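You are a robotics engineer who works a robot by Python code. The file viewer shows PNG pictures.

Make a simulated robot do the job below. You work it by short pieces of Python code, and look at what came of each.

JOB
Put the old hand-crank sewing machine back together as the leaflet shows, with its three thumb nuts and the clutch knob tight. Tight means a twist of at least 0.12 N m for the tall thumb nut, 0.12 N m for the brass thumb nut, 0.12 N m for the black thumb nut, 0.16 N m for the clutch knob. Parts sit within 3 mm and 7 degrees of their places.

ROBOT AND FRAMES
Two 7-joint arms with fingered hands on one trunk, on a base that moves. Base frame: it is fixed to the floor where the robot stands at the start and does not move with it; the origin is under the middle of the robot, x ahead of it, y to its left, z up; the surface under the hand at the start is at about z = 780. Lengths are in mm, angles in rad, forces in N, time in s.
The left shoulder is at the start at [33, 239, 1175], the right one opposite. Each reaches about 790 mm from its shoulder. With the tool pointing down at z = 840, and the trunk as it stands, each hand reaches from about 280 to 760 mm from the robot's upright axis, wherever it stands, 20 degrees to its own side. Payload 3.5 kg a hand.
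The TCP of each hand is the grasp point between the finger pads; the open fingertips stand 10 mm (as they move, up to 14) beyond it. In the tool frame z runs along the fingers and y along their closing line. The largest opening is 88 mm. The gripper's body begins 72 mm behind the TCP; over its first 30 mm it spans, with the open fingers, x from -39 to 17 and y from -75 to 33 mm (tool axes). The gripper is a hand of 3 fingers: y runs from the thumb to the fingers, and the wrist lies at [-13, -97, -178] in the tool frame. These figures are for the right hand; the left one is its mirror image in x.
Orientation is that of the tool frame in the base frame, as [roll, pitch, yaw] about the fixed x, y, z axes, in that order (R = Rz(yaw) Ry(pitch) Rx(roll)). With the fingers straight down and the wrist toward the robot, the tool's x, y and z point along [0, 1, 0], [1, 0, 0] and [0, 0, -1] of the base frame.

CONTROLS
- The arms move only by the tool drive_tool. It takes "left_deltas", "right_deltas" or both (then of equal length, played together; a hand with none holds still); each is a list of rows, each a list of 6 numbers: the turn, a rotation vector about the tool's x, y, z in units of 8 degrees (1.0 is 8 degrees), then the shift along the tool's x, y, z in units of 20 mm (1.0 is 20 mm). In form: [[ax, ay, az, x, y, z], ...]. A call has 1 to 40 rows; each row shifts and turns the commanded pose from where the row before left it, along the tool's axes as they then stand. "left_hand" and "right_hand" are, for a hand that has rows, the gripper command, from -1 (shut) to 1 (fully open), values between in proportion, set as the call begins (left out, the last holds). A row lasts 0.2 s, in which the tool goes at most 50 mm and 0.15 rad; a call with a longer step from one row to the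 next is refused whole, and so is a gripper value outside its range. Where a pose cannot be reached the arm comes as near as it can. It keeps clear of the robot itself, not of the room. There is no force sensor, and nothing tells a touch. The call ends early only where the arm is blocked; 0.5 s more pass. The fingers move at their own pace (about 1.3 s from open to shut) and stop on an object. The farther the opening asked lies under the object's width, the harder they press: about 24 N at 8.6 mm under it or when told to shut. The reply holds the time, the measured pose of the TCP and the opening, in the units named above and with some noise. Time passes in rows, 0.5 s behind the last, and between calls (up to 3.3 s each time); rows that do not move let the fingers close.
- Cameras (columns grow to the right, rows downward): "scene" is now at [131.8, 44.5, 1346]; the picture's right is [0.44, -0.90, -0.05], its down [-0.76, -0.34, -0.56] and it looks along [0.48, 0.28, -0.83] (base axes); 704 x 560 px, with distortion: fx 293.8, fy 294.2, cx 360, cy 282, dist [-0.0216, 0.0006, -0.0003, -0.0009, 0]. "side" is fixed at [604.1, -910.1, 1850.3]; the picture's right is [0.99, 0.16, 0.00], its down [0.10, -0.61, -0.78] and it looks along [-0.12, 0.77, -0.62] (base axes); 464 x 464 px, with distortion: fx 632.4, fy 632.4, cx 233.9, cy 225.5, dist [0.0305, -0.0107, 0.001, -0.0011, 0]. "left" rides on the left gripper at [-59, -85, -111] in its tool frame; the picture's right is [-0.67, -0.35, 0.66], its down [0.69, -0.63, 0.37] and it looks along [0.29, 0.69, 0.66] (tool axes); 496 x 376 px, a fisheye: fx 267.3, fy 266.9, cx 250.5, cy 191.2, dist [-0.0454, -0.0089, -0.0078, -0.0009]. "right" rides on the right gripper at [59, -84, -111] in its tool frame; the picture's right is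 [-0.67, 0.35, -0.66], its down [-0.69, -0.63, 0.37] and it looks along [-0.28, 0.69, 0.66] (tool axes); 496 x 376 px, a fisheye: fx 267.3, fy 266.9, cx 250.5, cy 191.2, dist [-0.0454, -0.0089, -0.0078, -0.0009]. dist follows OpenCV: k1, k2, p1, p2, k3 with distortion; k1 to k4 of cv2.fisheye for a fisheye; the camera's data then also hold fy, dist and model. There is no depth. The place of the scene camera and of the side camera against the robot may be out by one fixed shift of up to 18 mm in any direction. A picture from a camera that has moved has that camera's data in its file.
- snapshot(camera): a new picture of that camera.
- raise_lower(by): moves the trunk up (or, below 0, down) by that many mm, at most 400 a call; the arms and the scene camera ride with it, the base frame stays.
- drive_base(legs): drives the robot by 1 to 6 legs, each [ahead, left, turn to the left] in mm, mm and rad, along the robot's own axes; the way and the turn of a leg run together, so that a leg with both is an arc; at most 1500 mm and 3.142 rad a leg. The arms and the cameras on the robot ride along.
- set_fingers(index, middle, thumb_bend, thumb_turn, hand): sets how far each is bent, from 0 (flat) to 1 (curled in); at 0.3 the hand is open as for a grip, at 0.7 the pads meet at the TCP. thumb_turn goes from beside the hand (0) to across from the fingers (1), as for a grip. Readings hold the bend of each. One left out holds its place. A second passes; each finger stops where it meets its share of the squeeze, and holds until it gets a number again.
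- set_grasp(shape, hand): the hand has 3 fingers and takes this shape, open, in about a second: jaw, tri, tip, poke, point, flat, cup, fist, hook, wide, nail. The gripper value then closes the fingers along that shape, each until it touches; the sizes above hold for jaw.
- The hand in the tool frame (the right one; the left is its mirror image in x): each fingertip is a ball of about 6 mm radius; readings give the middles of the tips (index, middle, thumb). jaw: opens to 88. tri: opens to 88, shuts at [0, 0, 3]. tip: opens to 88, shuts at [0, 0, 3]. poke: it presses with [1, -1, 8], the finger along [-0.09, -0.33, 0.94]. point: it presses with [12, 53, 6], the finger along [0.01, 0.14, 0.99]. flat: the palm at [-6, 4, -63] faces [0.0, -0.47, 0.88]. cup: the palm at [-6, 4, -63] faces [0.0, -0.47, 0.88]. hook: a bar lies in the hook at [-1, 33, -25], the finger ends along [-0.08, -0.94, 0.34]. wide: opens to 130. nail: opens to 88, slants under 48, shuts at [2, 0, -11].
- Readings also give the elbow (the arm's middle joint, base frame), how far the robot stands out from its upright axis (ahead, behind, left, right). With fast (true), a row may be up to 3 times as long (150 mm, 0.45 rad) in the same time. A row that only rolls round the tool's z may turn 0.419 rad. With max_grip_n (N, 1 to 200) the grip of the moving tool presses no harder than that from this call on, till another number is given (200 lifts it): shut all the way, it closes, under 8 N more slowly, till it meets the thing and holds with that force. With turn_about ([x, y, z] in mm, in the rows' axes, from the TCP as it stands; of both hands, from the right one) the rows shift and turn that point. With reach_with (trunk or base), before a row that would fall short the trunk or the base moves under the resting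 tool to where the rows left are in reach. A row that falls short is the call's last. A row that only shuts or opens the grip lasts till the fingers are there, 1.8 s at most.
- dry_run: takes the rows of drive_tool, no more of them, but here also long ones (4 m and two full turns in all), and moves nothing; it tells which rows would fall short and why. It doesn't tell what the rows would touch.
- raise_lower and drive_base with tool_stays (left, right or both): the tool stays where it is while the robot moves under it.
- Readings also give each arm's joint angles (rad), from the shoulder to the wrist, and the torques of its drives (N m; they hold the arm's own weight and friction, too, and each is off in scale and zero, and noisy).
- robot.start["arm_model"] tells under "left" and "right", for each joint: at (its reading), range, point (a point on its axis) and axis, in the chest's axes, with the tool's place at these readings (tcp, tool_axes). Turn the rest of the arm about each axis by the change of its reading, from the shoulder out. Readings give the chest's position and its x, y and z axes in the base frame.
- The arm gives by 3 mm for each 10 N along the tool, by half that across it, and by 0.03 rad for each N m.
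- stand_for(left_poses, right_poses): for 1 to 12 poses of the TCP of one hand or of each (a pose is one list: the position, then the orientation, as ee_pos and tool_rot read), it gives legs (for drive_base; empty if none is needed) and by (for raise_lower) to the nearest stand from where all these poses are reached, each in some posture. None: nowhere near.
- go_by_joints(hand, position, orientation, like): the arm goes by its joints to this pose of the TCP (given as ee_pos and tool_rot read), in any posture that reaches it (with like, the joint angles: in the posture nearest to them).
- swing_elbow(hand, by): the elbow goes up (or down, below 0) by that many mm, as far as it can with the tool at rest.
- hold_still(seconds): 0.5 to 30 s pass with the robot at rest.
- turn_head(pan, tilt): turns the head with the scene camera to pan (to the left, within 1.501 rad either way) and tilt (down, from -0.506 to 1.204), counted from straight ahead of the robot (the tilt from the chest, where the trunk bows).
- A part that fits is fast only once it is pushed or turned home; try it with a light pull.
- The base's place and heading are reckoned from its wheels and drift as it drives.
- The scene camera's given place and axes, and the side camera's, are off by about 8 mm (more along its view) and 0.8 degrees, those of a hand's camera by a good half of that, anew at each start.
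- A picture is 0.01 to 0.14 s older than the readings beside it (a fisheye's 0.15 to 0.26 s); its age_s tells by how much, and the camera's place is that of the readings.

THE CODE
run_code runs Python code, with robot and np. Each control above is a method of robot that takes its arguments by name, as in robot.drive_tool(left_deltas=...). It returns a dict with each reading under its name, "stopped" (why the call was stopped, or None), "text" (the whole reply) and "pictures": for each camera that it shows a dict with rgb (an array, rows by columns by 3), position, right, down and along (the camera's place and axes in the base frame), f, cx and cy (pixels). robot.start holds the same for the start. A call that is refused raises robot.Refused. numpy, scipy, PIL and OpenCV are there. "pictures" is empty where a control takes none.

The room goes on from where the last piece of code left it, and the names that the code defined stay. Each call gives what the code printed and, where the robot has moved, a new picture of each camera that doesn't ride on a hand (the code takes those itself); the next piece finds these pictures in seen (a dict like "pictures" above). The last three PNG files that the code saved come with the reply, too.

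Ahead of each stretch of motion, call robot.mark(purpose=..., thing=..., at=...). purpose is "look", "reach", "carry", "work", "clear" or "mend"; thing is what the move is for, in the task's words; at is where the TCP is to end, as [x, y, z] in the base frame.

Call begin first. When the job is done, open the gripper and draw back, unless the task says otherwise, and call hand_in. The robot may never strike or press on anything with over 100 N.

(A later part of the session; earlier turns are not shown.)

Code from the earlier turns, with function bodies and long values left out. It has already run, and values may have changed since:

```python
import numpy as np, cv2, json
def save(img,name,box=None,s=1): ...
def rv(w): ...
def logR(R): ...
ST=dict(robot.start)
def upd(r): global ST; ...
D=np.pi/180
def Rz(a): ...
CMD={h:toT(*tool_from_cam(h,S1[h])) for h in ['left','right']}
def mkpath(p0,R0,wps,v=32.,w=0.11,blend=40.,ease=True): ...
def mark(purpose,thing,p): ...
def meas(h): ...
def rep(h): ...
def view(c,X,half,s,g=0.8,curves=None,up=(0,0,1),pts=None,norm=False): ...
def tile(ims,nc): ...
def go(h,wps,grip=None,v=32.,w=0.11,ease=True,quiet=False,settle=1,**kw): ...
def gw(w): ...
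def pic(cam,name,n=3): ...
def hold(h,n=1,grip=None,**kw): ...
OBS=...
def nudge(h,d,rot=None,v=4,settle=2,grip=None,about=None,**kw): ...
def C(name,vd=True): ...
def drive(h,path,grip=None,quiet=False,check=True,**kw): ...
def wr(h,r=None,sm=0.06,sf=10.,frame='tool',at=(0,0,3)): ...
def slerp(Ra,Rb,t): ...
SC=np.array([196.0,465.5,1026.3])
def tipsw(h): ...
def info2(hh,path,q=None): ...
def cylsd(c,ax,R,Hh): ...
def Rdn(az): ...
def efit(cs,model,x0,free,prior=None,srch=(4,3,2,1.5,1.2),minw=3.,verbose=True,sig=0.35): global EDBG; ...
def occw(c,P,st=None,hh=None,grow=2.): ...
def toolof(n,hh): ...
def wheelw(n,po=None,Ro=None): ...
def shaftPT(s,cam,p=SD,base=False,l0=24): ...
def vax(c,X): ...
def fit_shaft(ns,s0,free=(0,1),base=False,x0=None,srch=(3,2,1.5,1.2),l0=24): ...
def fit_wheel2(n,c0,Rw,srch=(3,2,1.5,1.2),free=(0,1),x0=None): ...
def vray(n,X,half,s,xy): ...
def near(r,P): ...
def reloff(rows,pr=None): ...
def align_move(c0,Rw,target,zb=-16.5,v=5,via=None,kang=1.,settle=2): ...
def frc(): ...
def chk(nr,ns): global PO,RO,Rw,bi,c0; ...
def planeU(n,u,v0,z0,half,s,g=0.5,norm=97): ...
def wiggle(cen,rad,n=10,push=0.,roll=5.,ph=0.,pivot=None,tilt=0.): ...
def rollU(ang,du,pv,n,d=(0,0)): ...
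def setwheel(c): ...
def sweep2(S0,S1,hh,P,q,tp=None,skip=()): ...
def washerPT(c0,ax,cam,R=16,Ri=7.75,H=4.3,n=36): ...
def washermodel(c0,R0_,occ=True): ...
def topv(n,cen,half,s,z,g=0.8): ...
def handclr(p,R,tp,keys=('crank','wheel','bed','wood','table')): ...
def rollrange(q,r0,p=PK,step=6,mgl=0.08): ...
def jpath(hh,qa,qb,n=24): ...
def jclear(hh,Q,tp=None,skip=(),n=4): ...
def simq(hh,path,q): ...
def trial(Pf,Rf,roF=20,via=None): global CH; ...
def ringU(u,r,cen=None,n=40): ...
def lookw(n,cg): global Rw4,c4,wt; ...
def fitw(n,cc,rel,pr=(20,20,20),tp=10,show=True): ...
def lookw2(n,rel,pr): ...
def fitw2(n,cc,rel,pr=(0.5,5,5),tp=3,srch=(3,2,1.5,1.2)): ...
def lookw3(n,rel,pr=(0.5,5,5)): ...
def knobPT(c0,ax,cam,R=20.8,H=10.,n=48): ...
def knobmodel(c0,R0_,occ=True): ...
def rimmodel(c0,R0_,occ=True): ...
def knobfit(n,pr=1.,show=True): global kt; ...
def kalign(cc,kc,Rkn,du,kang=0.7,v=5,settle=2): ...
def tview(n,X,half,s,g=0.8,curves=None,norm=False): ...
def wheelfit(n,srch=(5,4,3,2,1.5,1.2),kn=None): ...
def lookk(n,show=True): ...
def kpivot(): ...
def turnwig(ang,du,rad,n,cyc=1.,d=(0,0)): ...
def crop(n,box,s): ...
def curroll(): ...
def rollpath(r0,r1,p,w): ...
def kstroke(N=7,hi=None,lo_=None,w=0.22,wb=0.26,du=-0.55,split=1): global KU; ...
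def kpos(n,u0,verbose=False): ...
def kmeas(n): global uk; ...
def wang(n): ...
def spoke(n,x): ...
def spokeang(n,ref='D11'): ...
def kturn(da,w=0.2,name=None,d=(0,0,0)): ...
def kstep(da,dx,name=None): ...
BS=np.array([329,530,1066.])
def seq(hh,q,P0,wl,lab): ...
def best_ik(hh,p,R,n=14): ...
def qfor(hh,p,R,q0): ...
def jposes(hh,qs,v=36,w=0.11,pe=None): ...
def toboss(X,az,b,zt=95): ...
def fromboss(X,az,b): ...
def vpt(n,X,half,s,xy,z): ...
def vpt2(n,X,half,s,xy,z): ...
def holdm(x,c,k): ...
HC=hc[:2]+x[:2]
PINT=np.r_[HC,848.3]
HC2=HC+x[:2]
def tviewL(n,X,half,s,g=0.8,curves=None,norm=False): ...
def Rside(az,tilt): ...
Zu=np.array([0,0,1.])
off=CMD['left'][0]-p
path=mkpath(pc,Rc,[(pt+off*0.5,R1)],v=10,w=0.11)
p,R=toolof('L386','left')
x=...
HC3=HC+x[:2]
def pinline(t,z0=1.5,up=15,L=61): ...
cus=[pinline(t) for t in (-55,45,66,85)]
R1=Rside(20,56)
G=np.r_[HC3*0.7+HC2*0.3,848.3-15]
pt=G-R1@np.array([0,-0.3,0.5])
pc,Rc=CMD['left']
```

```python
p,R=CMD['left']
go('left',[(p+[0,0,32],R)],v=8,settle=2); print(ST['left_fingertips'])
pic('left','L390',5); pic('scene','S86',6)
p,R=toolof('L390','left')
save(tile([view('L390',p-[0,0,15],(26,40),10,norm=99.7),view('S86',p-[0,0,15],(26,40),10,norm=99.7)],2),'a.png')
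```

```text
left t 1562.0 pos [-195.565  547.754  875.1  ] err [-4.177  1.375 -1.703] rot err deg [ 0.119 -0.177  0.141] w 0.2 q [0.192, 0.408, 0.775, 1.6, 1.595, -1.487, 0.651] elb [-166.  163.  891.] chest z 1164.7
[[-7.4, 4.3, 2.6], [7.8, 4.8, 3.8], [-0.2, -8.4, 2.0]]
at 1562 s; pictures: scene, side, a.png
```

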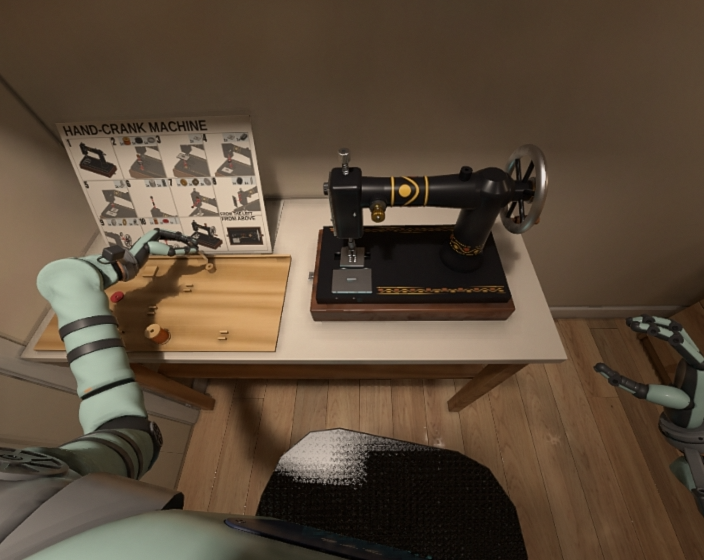

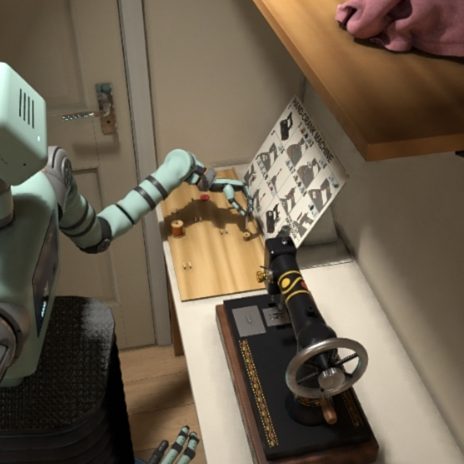

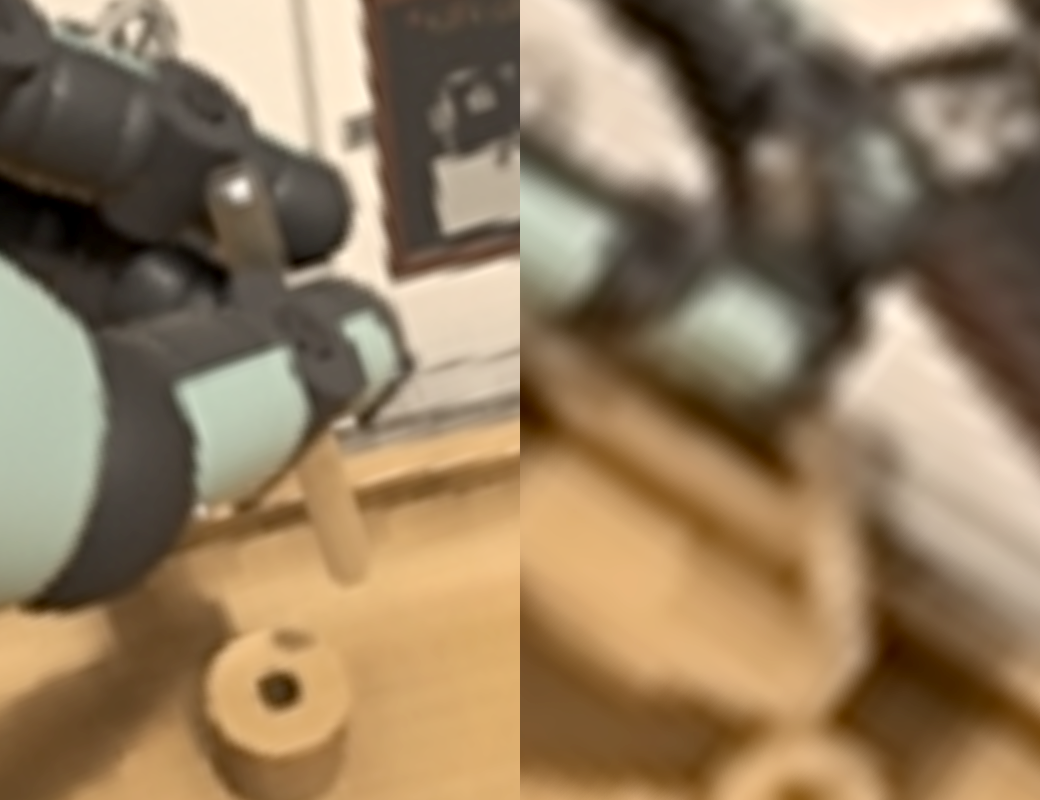

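```python
def tri2(rays):
    A=np.zeros((3,3)); b=np.zeros(3)
    for o,d in rays: M=np.eye(3)-np.outer(d,d); A+=M; b+=M@o
    X=np.linalg.solve(A,b); return X,[round(float(np.linalg.norm(np.cross(X-o,d))),1) for o,d in rays]
X_=p-[0,0,15]
def onplane(o,d,p0,n): return o+d*((p0-o)@n)/(d@n)
for nm,xy in (('top',(235,190)),('bot',(349,570))):
    o,d=vray('L390',X_,(26,40),10,xy); print(nm,[((onplane(o,d,p+R[:,1]*y,R[:,1])-p)@R).round(1) for y in (-3,-1,1,3)])
hold('left',3); print(ST['left_fingertips'])
pic('left','L391',5); p2,R2=toolof('L391','left')
save(tile([view('L390',p-[0,0,15],(26,40),10,norm=99.7),view('L391',p2-[0,0,15],(26,40),10,norm=99.7)],2),'a.png')
```

```text
top [array([-12.5,  -3. , -13.9]), array([-11.4,  -1. , -11.5]), array([-10.3,   1. ,  -9.2]), array([-9.2,  3. , -6.8])]
bot [array([36.3, -3. , 37.1]), array([38.6, -1. , 40.7]), array([40.8,  1. , 44.3]), array([43.1,  3. , 47.9])]
left t 1562.7 pos [-195.53   547.848  875.   ] err [-4.142  1.468 -1.803] rot err deg [ 0.119 -0.177  0.141] w 0.2 q [0.192, 0.408, 0.775, 1.599, 1.595, -1.487, 0.651] elb [-166.  163.  891.] chest z 1164.7
[[-7.4, 4.3, 2.6], [7.8, 4.8, 3.8], [-0.2, -8.4, 2.0]]
at 1563 s; pictures: scene, side, a.png
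```

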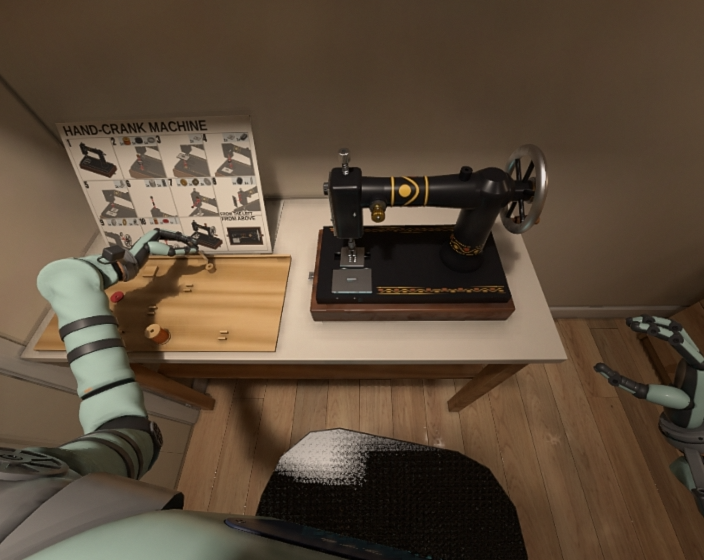

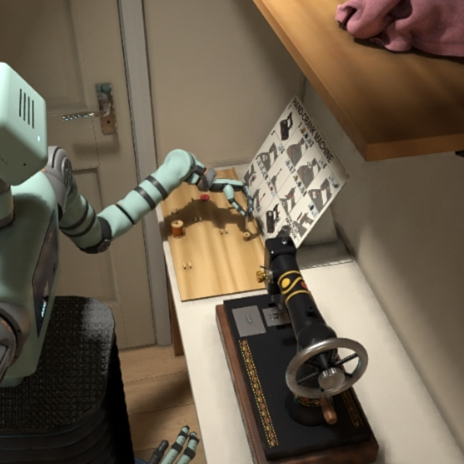

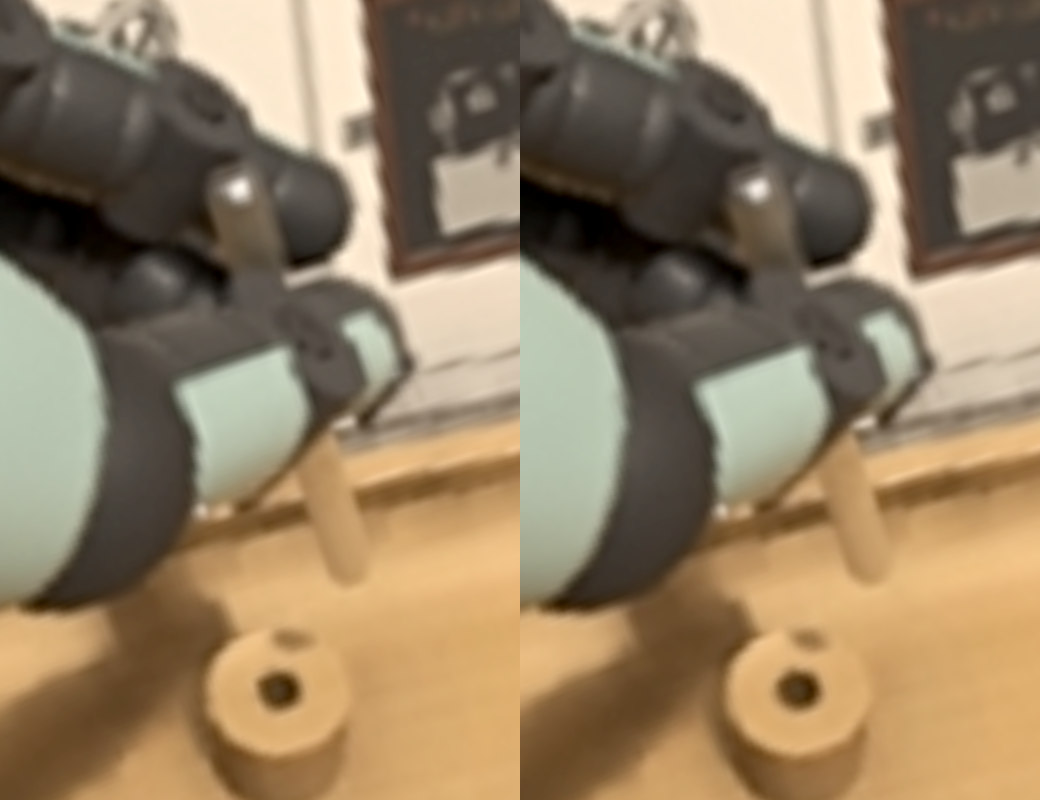

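```python
pa=np.array([-10.8,0.2,-10.2]); pb=np.array([33.0,-6.0,31.7]); dpin=(pb-pa)/np.linalg.norm(pb-pa)
def upright(R,d):
    w=R@d; ax=np.cross(w,[0,0,-1.]); s=np.linalg.norm(ax); return rv(ax/s*np.arcsin(s))@R
# boss from the two pictures taken on arrival
ra=vray('S85',np.array([329,530,1066.]),(45,45),5,(690-450,220)); rb=vray('R258',np.array([329,530,1066.]),(45,45),5,(258,659-450))
BS,res=tri2([ra,rb]); print(BS,res)
R2=upright(Rside(25,50),dpin); pe=BS+[0,0,25]-R2@pb; print(pe,R2[:,2])
pc,Rc=CMD['left']
wps=[(np.array([-110,525,990.]),slerp(Rc,R2,0.2)),(np.array([10,540,1130.]),slerp(Rc,R2,0.5)),(np.array([145,550,1195.]),slerp(Rc,R2,0.8)),(np.array([285,542,1175.]),R2),(pe,R2)]
path=mkpath(pc,Rc,wps,v=28,w=0.09); info2('left',path); jclear('left',simq('left',path,None),n=4)
```

```text
[ 334.022  530.992 1067.49 ] [2.2, 2.2]
[ 333.385  532.144 1138.622] [ 0.626  0.367 -0.688]
left 27 ok True [ 1.32  0.32 -0.69  1.86  1.04 -2.23  2.76] mg 0.24 (row 12, q4) maxdq 0.12 elb [  15.  395. 1084.] wr [ 254.  376. 1242.]
jclear [('leaflet', (59, 'middle', 0)), ('boss', (59, 'middle', 26)), ('spin', (65, 'middle', 0)), ('tallnut', (76, 'middle', 16))]
at 1563 s; pictures: none, as the robot has not moved
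```

```python
drive('left',path+[path[-1]]*2); print(ST['left_fingertips'])
def look4(k,X,half=(22,36),s=9,side=False):
    ns=['L%d'%k,'R%d'%k,'S%d'%k]+(['D%d'%k] if side else [])
    for n,cam in zip(ns,['left','right','scene','side']): pic(cam,n,8 if cam!='left' else 5)
    save(tile([view(n,X,half,s,norm=99.7,g=0.6) for n in ns],len(ns)),'a.png'); return ns
XV=BS+[0,0,25]; look4(400,XV,(22,40),8,side=True)
```

```text
left t 1569.2 pos [ 328.066  532.72  1140.5  ] err [-5.319  0.576  1.878] rot err deg [-0.091 -0.264 -0.054] w 0.2 q [1.309, 0.318, -0.661, 1.878, 1.045, -2.253, 2.744] elb [  12.  394. 1080.] chest z 1163.9
[[-6.9, 2.8, 3.3], [6.6, 3.0, 4.1], [-0.9, -6.9, 2.4]]
at 1569 s; pictures: scene, side, a.png
```

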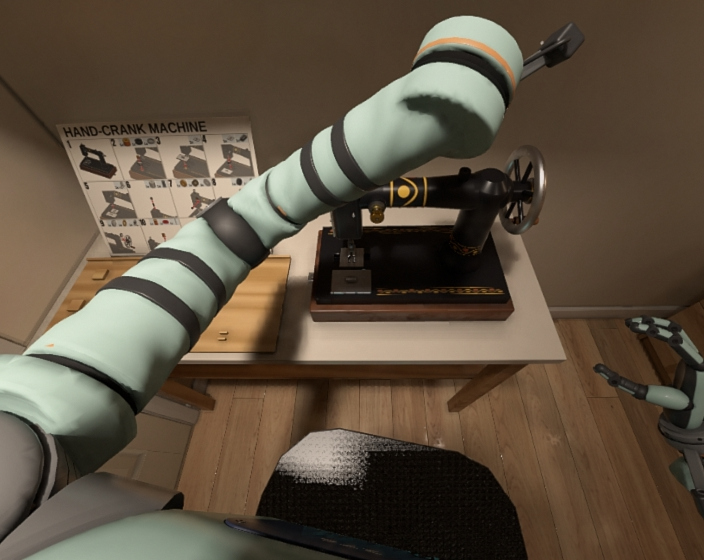

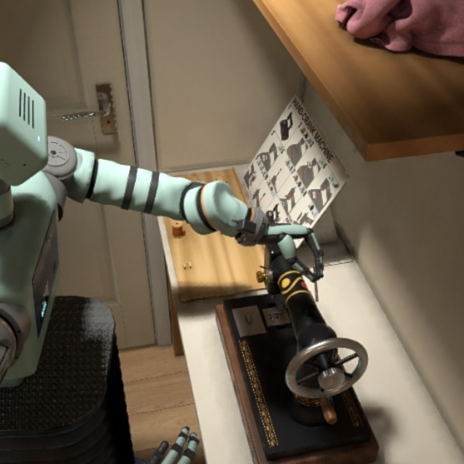

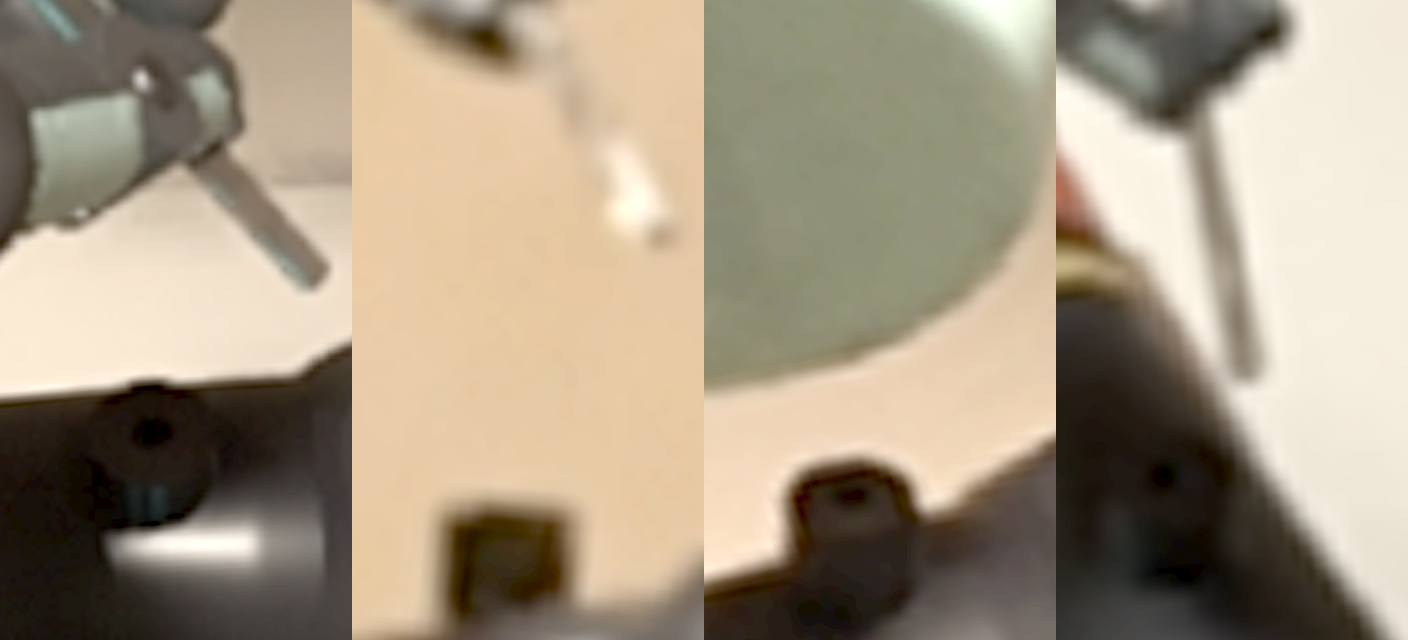

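```python
H_=(22,40)
def rr(n,xy,k): return vray(n,XV,H_,8,(xy[0]-352*k,xy[1]))
# hole in each camera, to take out each camera's own shift
hl=rr('L400',(152,430),0); hr=rr('R400',(510,511),1); hs=rr('S400',(853,494),2); hd=rr('D400',(1163,476),3)
print('hole L+R',tri2([hl,hr]),'L+D',tri2([hl,hd]),'L+S',tri2([hl,hs]))
HB=tri2([hl,hr])[0]
def shift(ray_,hray,H):
    o,d=hray; e=H-(o+d*((H-o)@d)); return (ray_[0]+e,ray_[1])
bl=shift(rr('L400',(318,279),0),hl,HB); br=shift(rr('R400',(657,243),1),hr,HB); bd=shift(rr('D400',(1246,378),3),hd,HB)
PB,res=tri2([bl,br,bd]); print('bottom',PB,res,PB-HB)
def pl(a,b): n=np.cross(a[1],b[1]); return n/np.linalg.norm(n)
N=np.array([pl(rr('L400',(318,279),0),rr('L400',(203,157),0)),pl(rr('R400',(657,243),1),rr('R400',(565,85),1)),pl(rr('D400',(1246,378),3),rr('D400',(1199,125),3))])
u_,s_,vt=np.linalg.svd(N); dw=vt[-1]*-np.sign(vt[-1][2]); print('dir',dw,s_)
p,R=toolof('L400','left'); pb=(PB-p)@R; dpin=dw@R; print('in tool',pb,dpin,'top',pb-dpin*61, 'at z=3',pb-dpin*(pb[2]-3)/dpin[2])
save(view('L400',p,(30,30),10,norm=99.5,curves=[PB-np.outer(np.arange(0,61,2),dw)]),'a.png')
```

```text
hole L+R (array([ 331.424,  529.397, 1067.981]), [0.8, 0.8]) L+D (array([ 331.326,  525.298, 1067.677]), [3.4, 3.4]) L+S (array([ 330.251,  529.472, 1067.768]), [0.5, 0.5])
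bottom [ 350.887  532.221 1101.074] [1.2, 0.7, 1.1] [19.463  2.824 33.093]
dir [ 0.508 -0.011 -0.861] [1.573 0.724 0.026]
in tool [ 13.155 -14.08   39.433] [ 0.292 -0.306  0.906] top [ -4.682   4.602 -15.829] at z=3 [ 1.396 -1.763  3.   ]
at 1569 s; pictures: a.png
```

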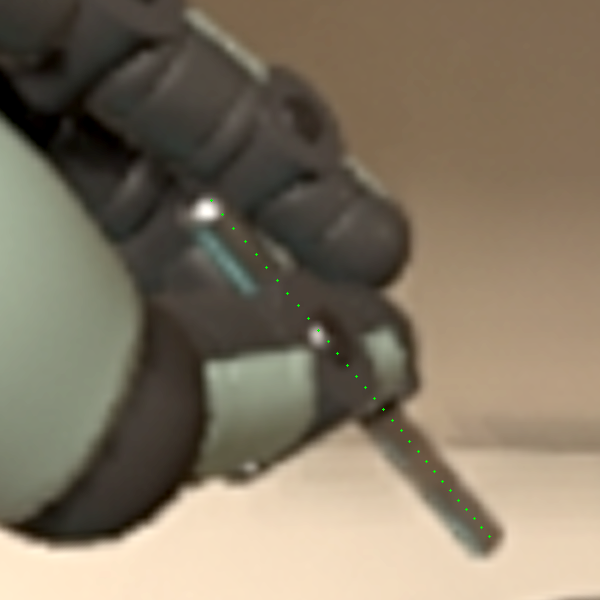

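```python
def pinmove(HB,PB,dw,dz,kang=1.,v=8,w=0.07,settle=2,yaw=0.,do=True):
    pc,Rc=CMD['left']; ax=np.cross(dw,[0,0,-1.]); s=np.linalg.norm(ax); Q=Rz(yaw*D)@rv(ax/s*np.arcsin(s)*kang)
    pm=meas('left')[0]; b=pc+(PB-PTOOL); d=HB+[0,0,dz]-PB; n=int(max(2,np.ceil(np.linalg.norm(logR(Q))/w),np.ceil(np.linalg.norm(d)/v)))+1; path=[]
    for k in range(1,n+1):
        t=k/n; t=0.4*t+0.6*t*t*(3-2*t); Qt=rv(logR(Q)*t); path.append((b+d*t+Qt@(pc-b),Qt@Rc))
    print('move',d.round(1),'turn',(logR(Q)/D).round(1)); info2('left',path)
    if do: drive('left',path+[path[-1]]*settle)
    return path
PTOOL=toolof('L400','left')[0]
for yaw in (0,-20,-40): 
    path=pinmove(HB,PB,dw,10,yaw=yaw,do=False); print(path[-1][0],path[-1][1][:,1])
```

```text
move [-19.5  -2.8 -23.1] turn [ 0.7 30.5  0. ]
left 9 ok True [ 1.45  0.18 -0.74  1.64  1.29 -2.7   2.68] mg 0.16 (row 8, q6) maxdq 0.07 elb [  70.  387. 1108.] wr [ 320.  372. 1249.]
[ 336.234  528.823 1121.538] [-0.305  0.9    0.31 ]
move [-19.5  -2.8 -23.1] turn [  6.   30.1 -19.5]
left 11 ok True [ 1.44  0.39 -0.8   1.79  1.16 -2.13  2.18] mg 0.29 (row 0, q7) maxdq 0.07 elb [  10.  405. 1122.] wr [ 267.  387. 1249.]
[ 336.486  528.719 1121.538] [0.021 0.951 0.31 ]
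move [-19.5  -2.8 -23.1] turn [ 11.3  29.  -39. ]
left 14 ok True [ 1.39  0.53 -0.76  1.82  1.17 -1.67  1.7 ] mg 0.30 (row 0, q7) maxdq 0.10 elb [ -34.  408. 1121.] wr [ 223.  419. 1249.]
[ 336.688  528.535 1121.538] [0.345 0.886 0.31 ]
at 1569 s; pictures: none, as the robot has not moved
```

```python
mark('carry','spool pin',HB+[5,0,53])
pinmove(HB,PB,dw,10,yaw=-15); print(ST['left_fingertips'])
XV=HB+[0,0,22]; H_=(22,40); look4(401,XV,H_,8,side=True)
```

```text
move [-19.5  -2.8 -23.1] turn [  4.7  30.3 -14.6]
left 10 ok True [ 1.45  0.35 -0.8   1.76  1.18 -2.26  2.3 ] mg 0.29 (row 0, q7) maxdq 0.06 elb [  24.  403. 1121.] wr [ 280.  381. 1249.]
left t 1572.1 pos [ 333.077  529.564 1122.2  ] err [-3.349  0.81   0.662] rot err deg [-0.055 -0.263  0.172] w 0.2 q [1.452, 0.351, -0.785, 1.773, 1.201, -2.281, 2.318] elb [  17.  402. 1119.] chest z 1163.5
[[-7.7, 2.4, 3.8], [8.5, 3.8, 3.5], [0.1, -6.2, 2.3]]
at 1572 s; pictures: scene, side, a.png
```

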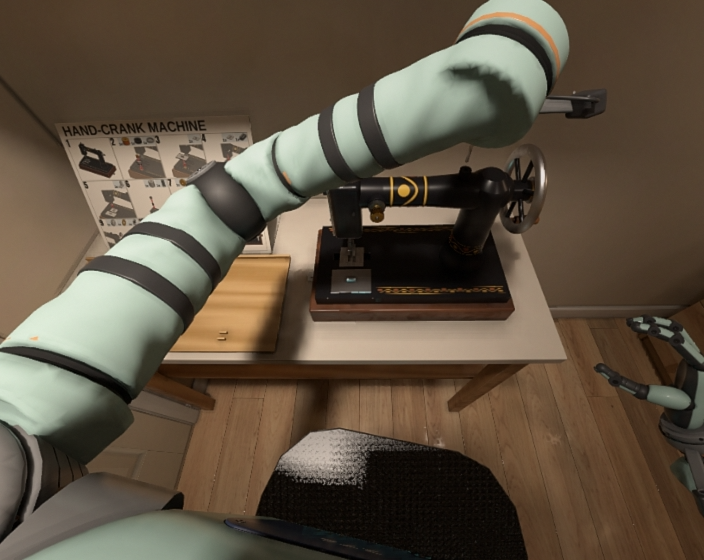

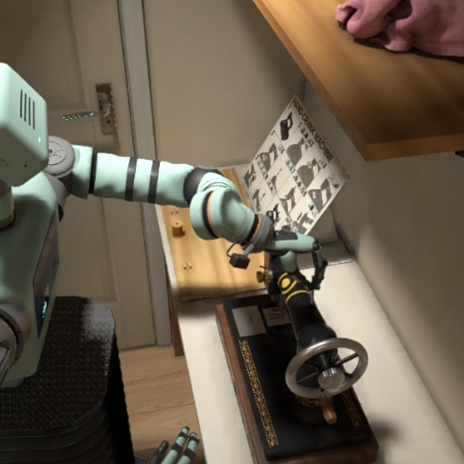

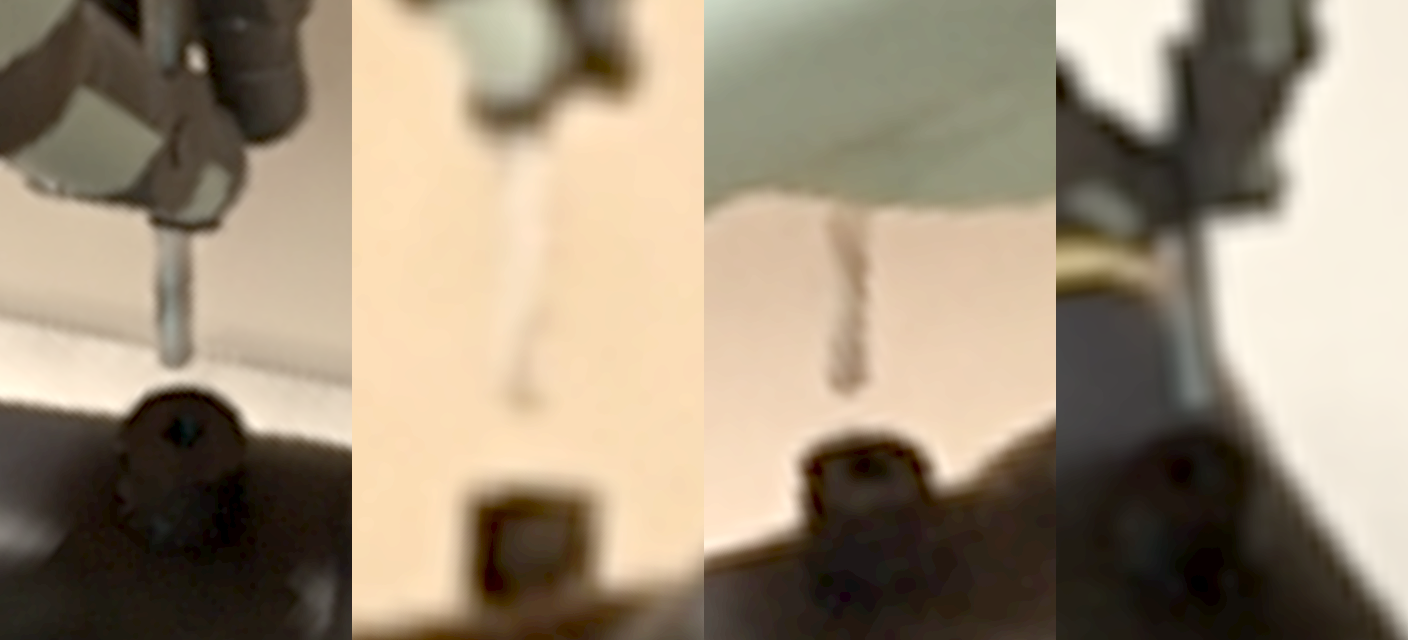

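```python
def pinrel(k,hole,bot,mid=None,wts=(1,0.5,0.5,0.3)):
    global PTOOL
    ns=['L%d'%k,'R%d'%k,'S%d'%k,'D%d'%k]; W_=int(2*H_[0]*SC); f=lambda i,xy: vray(ns[i],XV,H_,SC,(xy[0]-W_*i,xy[1]))
    use=[i for i in range(len(hole)) if hole[i] is not None]; hs={i:f(i,hole[i]) for i in use}
    o,d=hs[0]; Hh=o+d*(1068.-o[2])/d[2]; A=np.zeros((3,3)); b=np.zeros(3); rays=[]
    for i in use:
        o,d=shift(f(i,bot[i]),hs[i],Hh); M=(np.eye(3)-np.outer(d,d))*wts[i]**2; A+=M; b+=M@o; rays.append((o,d))
    B=np.linalg.solve(A,b); print('hole',Hh,'foot rel',B-Hh,'res',[round(float(np.linalg.norm(np.cross(B-o,d))),1) for o,d in rays]); dw=np.array([0,0,-1.])
    if mid is not None:
        N=np.array([pl(f(i,bot[i]),f(i,mid[i]))*wts[i] for i in use]); dw=np.linalg.svd(N)[2][-1]; dw*=-np.sign(dw[2]); print('dir',dw)
    PTOOL=toolof(ns[0],'left')[0]; return Hh,B,dw
SC=8
HB,PB,dw=pinrel(401,[(183,431),(535,487),(865,467),(1180,468)],[(175,358),(521,408),(847,388),(1191,410)],[(171,235),(526,160),(850,215),(1190,240)])
pinmove(HB,PB,dw,2.5,kang=0.6,v=3); print(ST['left_fingertips'])
XV=HB+[0,0,8]; H_=(13,20); SC=13.6; look4(402,XV,H_,SC,side=True)
```

```text
hole [ 332.298  529.829 1068.   ] foot rel [-1.92   2.665 10.938] res [0.3, 1.2, 0.5, 2.4]
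dir [ 0.005  0.018 -1.   ]
move [ 1.9 -2.7 -8.4] turn [-0.6  0.2  0. ]
left 5 ok True [ 1.44  0.34 -0.8   1.77  1.19 -2.27  2.32] mg 0.59 (row 0, q6) maxdq 0.00 elb [  25.  403. 1116.] wr [ 282.  381. 1242.]
left t 1573.6 pos [ 335.782  528.232 1114.6  ] err [-2.691  1.678  1.489] rot err deg [-0.055 -0.407  0.164] w 0.2 q [1.442, 0.342, -0.794, 1.772, 1.194, -2.278, 2.323] elb [  23.  400. 1119.] chest z 1163.5
[[-6.8, 2.0, 1.6], [7.2, 4.2, 4.4], [0.1, -6.2, 2.3]]
at 1574 s; pictures: scene, side, a.png
```

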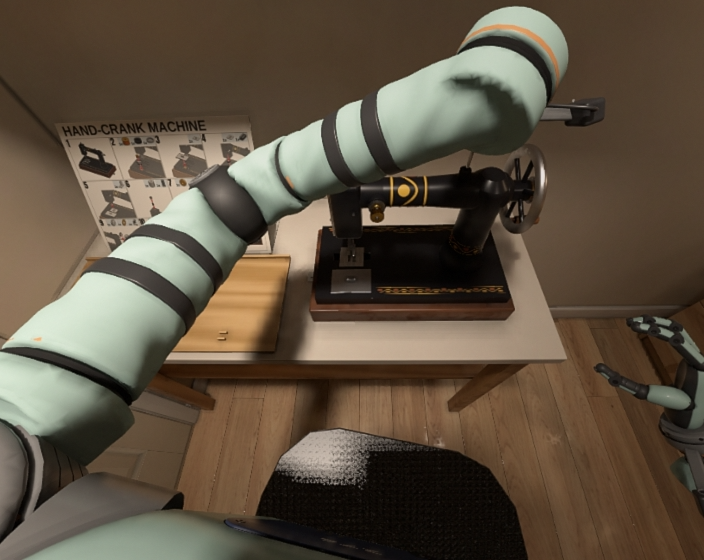

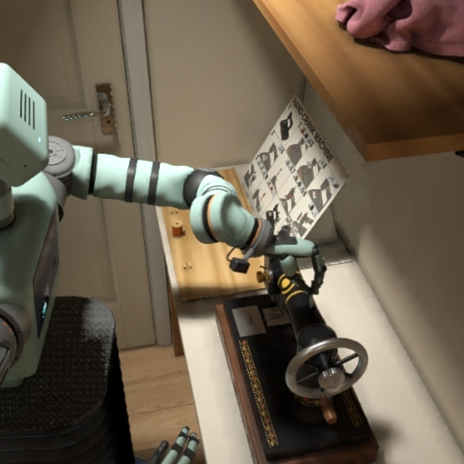

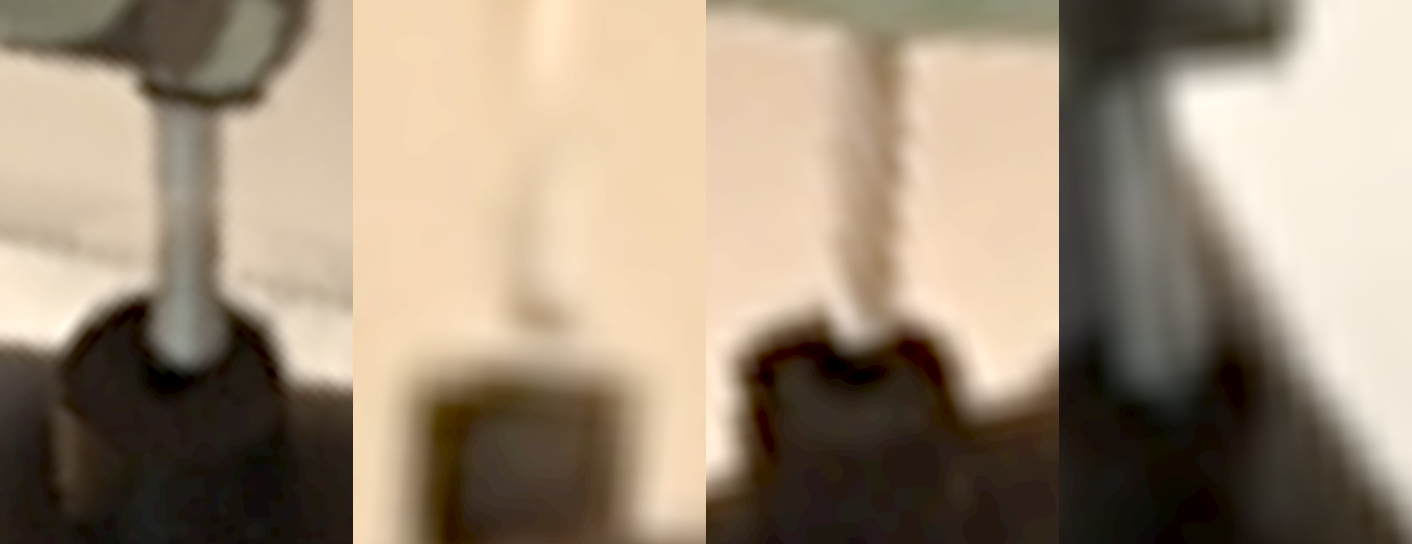

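```python
HB,PB,dw=pinrel(402,[(172,370),(524,368),(845,368)],[(187,352),(543,332),(860,338)])
d=HB-PB; p,R=CMD['left']
mark('work','spool pin',p+[d[0],d[1],-17])
go('left',[(p+[d[0],d[1],-1.0],R),(p+[d[0],d[1],-5.5],R)],v=1.3,ease=False,settle=2); print(ST['left_fingertips'],wr('left',frame='table'))
look4(403,XV,H_,SC,side=True)
```

```text
hole [ 332.628  527.241 1068.   ] foot rel [ 1.231 -0.04   2.473] res [0.1, 0.3, 0.1]
left t 1575.1 pos [ 334.554  527.517 1109.9  ] err [-2.688  0.923  2.289] rot err deg [-0.001 -0.409  0.066] w 0.2 q [1.429, 0.344, -0.803, 1.778, 1.182, -2.271, 2.325] elb [  20.  398. 1112.] chest z 1163.5
[[-6.8, 2.0, 1.6], [7.2, 4.2, 4.4], [0.1, -6.2, 2.3]] (array([-0.3,  0.4, -0.1]), array([-0.019,  0.003,  0.018]), 0.066)
at 1575 s; pictures: scene, side, a.png
```

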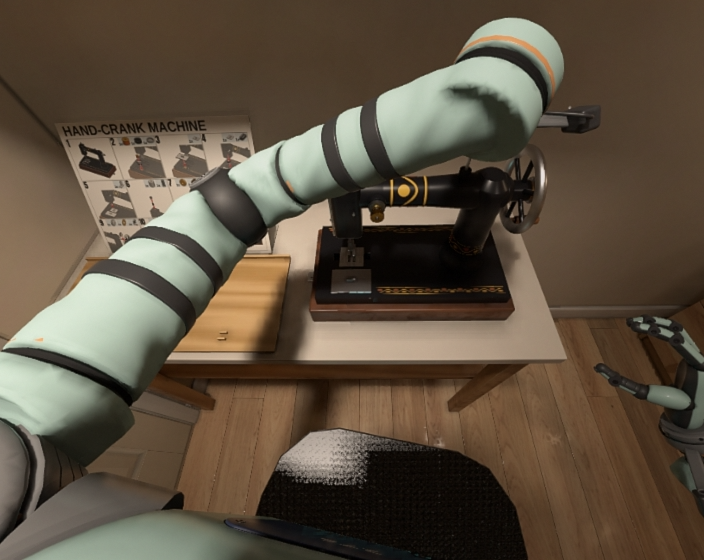

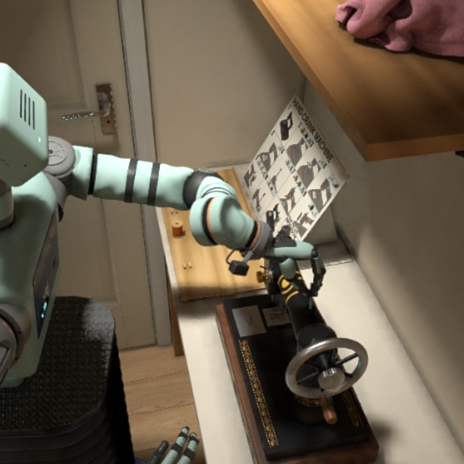

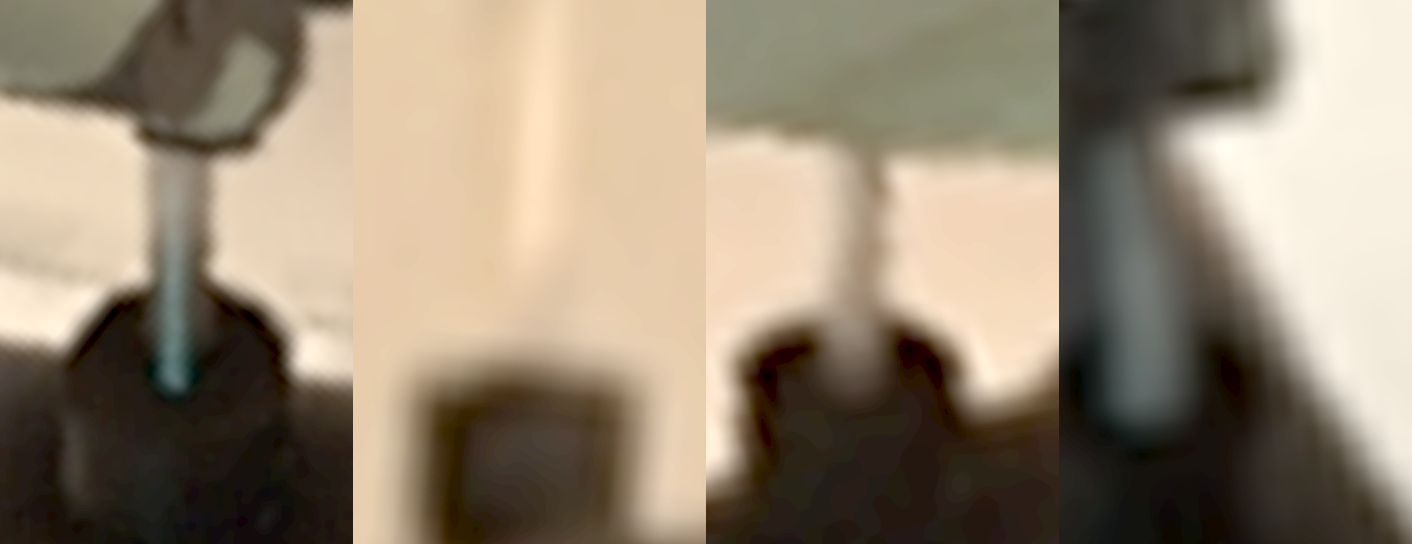

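```python
nudge('left',[0,0,-8],v=2,settle=2); print(ST['left_fingertips'],wr('left',frame='table'))
pic('left','L404',5); pic('right','R404',8)
save(tile([tviewL(n,[5,-5,12],(22,38),9,norm=99.5,g=0.6) for n in ['L402','L403','L404']]+[view('R404',HB+[0,0,20],(22,38),9,norm=99.7)],4),'a.png')
```

```text
left t 1576.4 pos [ 332.703  528.849 1104.3  ] err [-4.539  2.256  4.689] rot err deg [-0.002 -0.466  0.18 ] w 0.2 q [1.417, 0.347, -0.812, 1.782, 1.161, -2.251, 2.318] elb [  15.  403. 1109.] chest z 1162.4
[[-6.4, 1.3, 2.5], [7.2, 4.2, 4.4], [0.1, -6.2, 2.3]] (array([-0.2, -0.6,  4.3]), array([-0.04 ,  0.003,  0.06 ]), 0.066)
at 1576 s; pictures: scene, side, a.png
```

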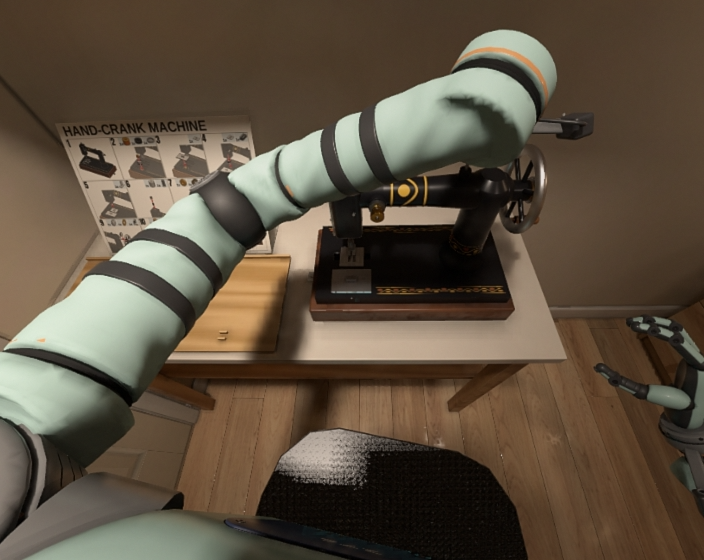

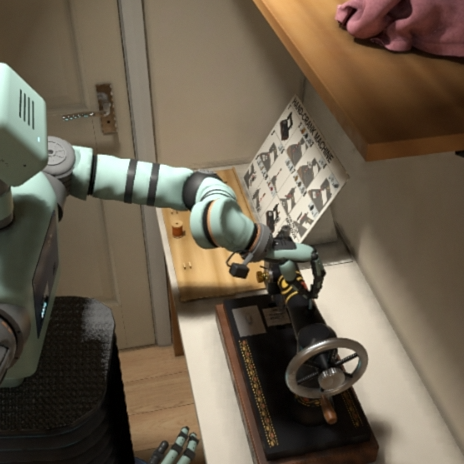

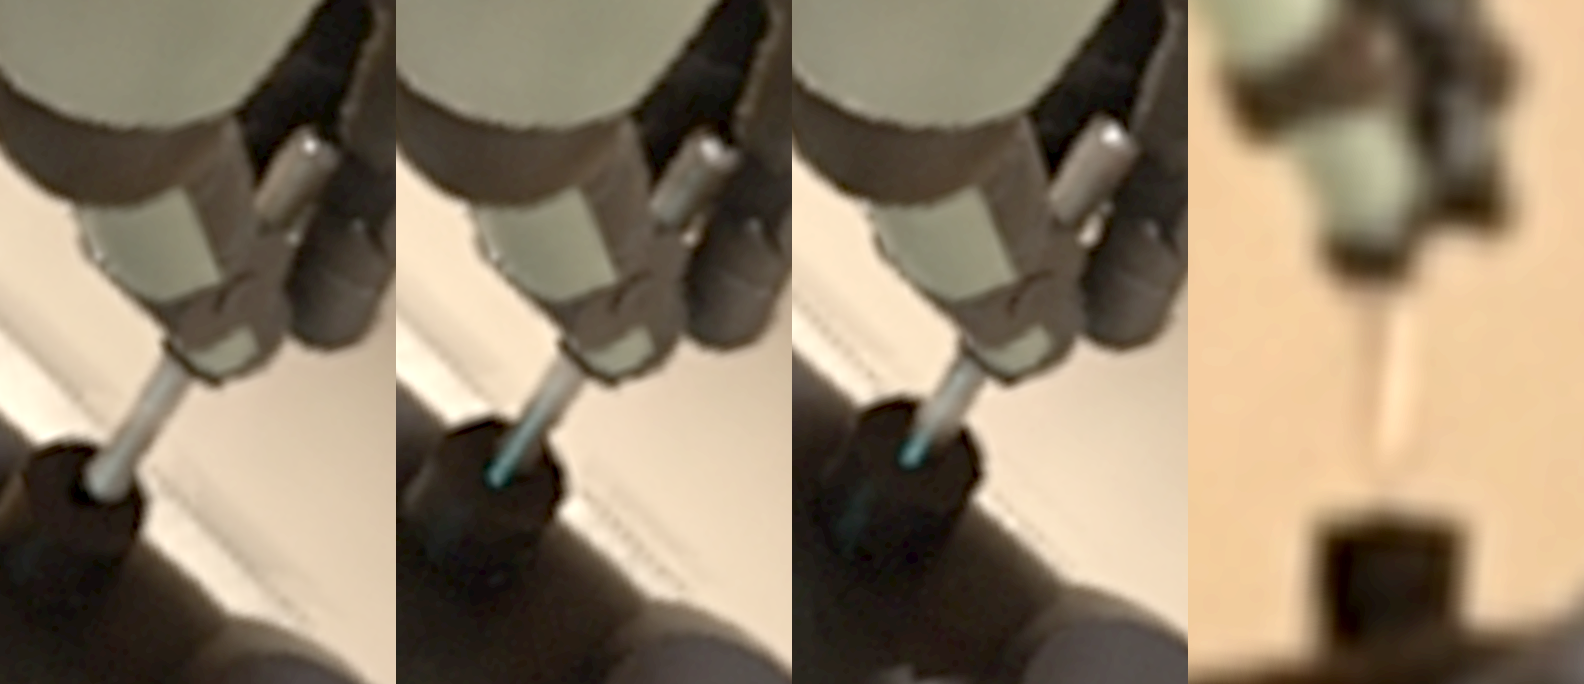

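```python
nudge('left',[0,0,2.2],v=2,settle=0)
hold('left',2,grip=gw(30),max_grip_n=200)
pic('left','L405',3)
pc,Rc=CMD['left']; RB=Rdn(58)
pe=np.r_[HB[:2]+[3,-1],1160.]
mark('clear','spool pin',pe)
path=mkpath(pc,Rc,[(pc+[0,0,32],Rc),(pe,RB)],v=14,w=0.09); info2('left',path); drive('left',path)
r=upd(robot.set_grasp(shape='poke',hand='left')); rep('left'); print(ST['left_fingertips'])
XV=HB+[0,0,45]; H_=(24,60); SC=7; look4(406,XV,H_,SC,side=True)
```

```text
left t 1577.1 pos [ 332.247  528.486 1104.6  ] err [-4.995  1.893  2.789] rot err deg [-0.002 -0.466  0.18 ] w 0.2 q [1.426, 0.36, -0.826, 1.787, 1.173, -2.246, 2.332] elb [  16.  404. 1115.] chest z 1162.9
left t 1578.9 pos [ 332.47   527.655 1102.5  ] err [-4.772  1.062  0.689] rot err deg [-0.055 -0.407  0.164] w 31.4 q [1.424, 0.36, -0.826, 1.787, 1.173, -2.246, 2.332] elb [  14.  405. 1114.] chest z 1163.0
left 13 ok True [ 1.63  0.35 -0.64  1.42  1.64 -2.16  1.49] mg 0.59 (row 2, q6) maxdq 0.10 elb [  39.  406. 1179.] wr [ 273.  451. 1338.]
left t 1582.0 pos [ 330.621  527.28  1161.8  ] err [-5.007  1.038  1.8  ] rot err deg [-0.217 -0.067  0.04 ] w 31.4 q [1.628, 0.356, -0.632, 1.436, 1.653, -2.176, 1.503] elb [  35.  407. 1176.] chest z 1163.0
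left t 1583.6 pos [ 330.715  527.244 1161.8  ] err [-4.913  1.003  1.8  ] rot err deg [-0.12  -0.128  0.155] w 0.0 q [1.628, 0.358, -0.632, 1.436, 1.651, -2.176, 1.504] elb [  35.  407. 1176.] chest z 1163.0
[[-0.7, 2.8, 3.5], [7.9, -2.9, -38.4], [-11.5, 1.1, -32.3]]
at 1584 s; pictures: scene, side, a.png
```

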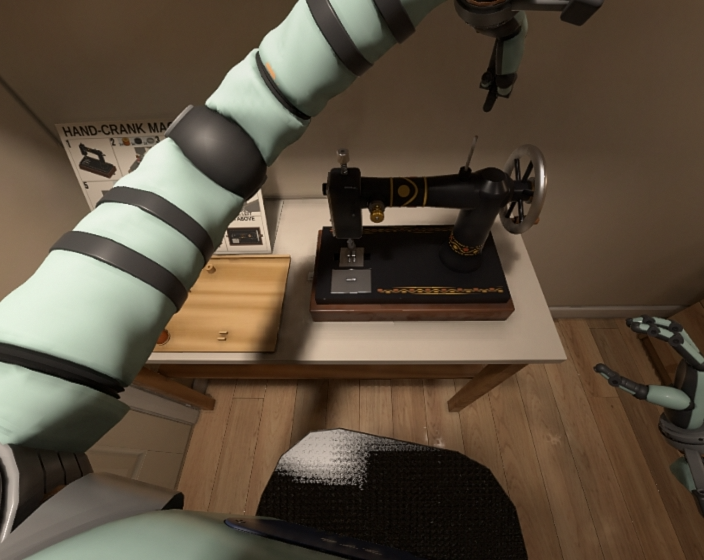

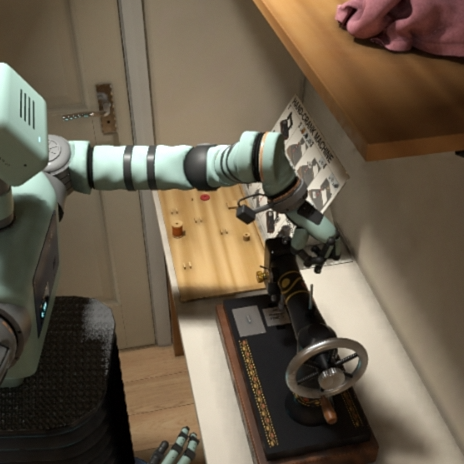

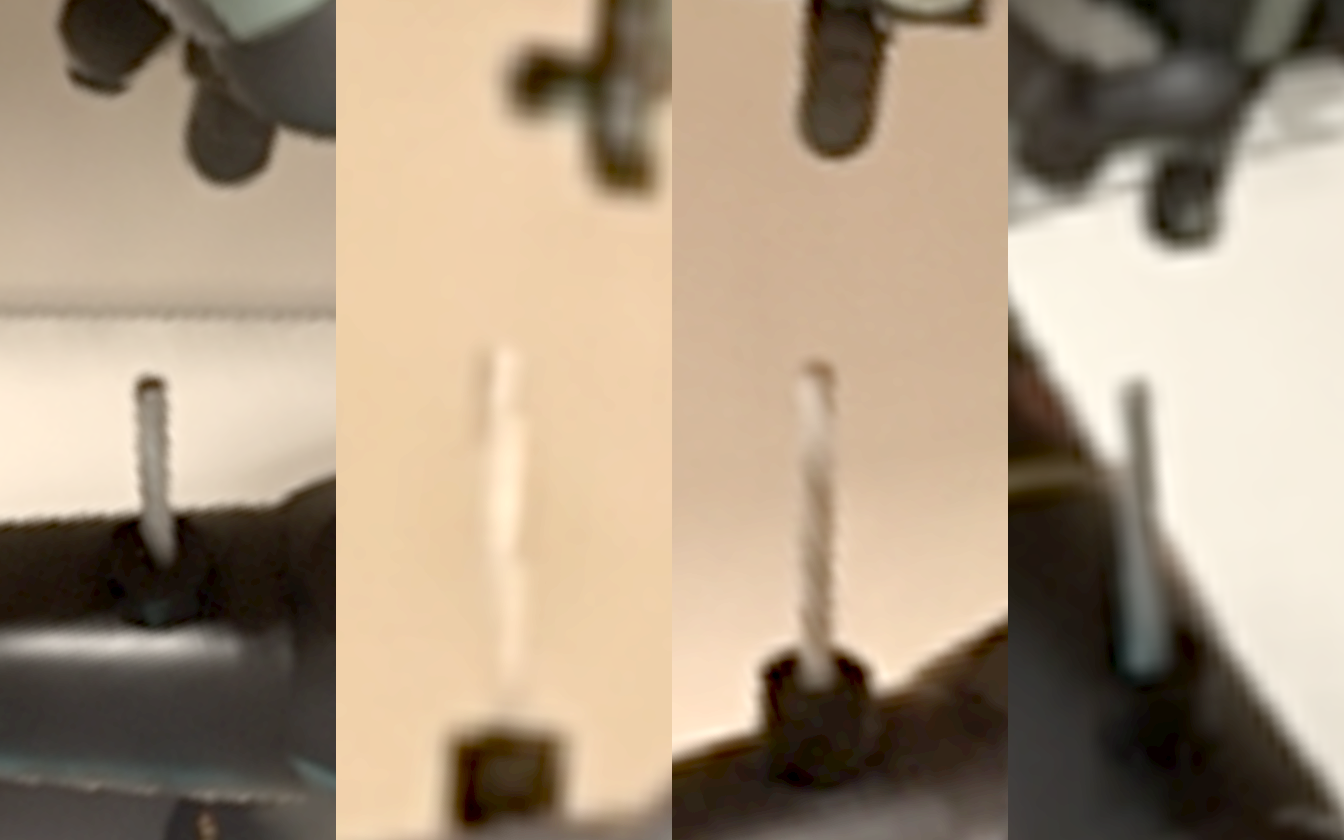

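```python
hold('left',1); print(ST['left_fingertips'])
look4(407,XV,H_,SC,side=True)
t=tipsw('left'); print(t)
save(tile([view(n,XV+[0,0,15],(34,60),5,norm=99.7,g=0.6,pts=t) for n in ['L407','R407','S407','D407']],4),'a.png')
```

```text
left t 1584.0 pos [ 330.75   527.338 1161.8  ] err [-4.878  1.097  1.8  ] rot err deg [-0.12  -0.128  0.155] w 0.0 q [1.628, 0.356, -0.634, 1.436, 1.651, -2.176, 1.504] elb [  35.  407. 1176.] chest z 1163.0
[[-1.9, 1.6, 1.7], [8.2, -2.7, -39.1], [-6.9, -2.0, -33.2]]
[[ 333.212  527.691 1160.105]
 [ 322.272  529.453 1200.877]
 [ 335.482  522.068 1195.022]]
at 1584 s; pictures: scene, side, a.png
```

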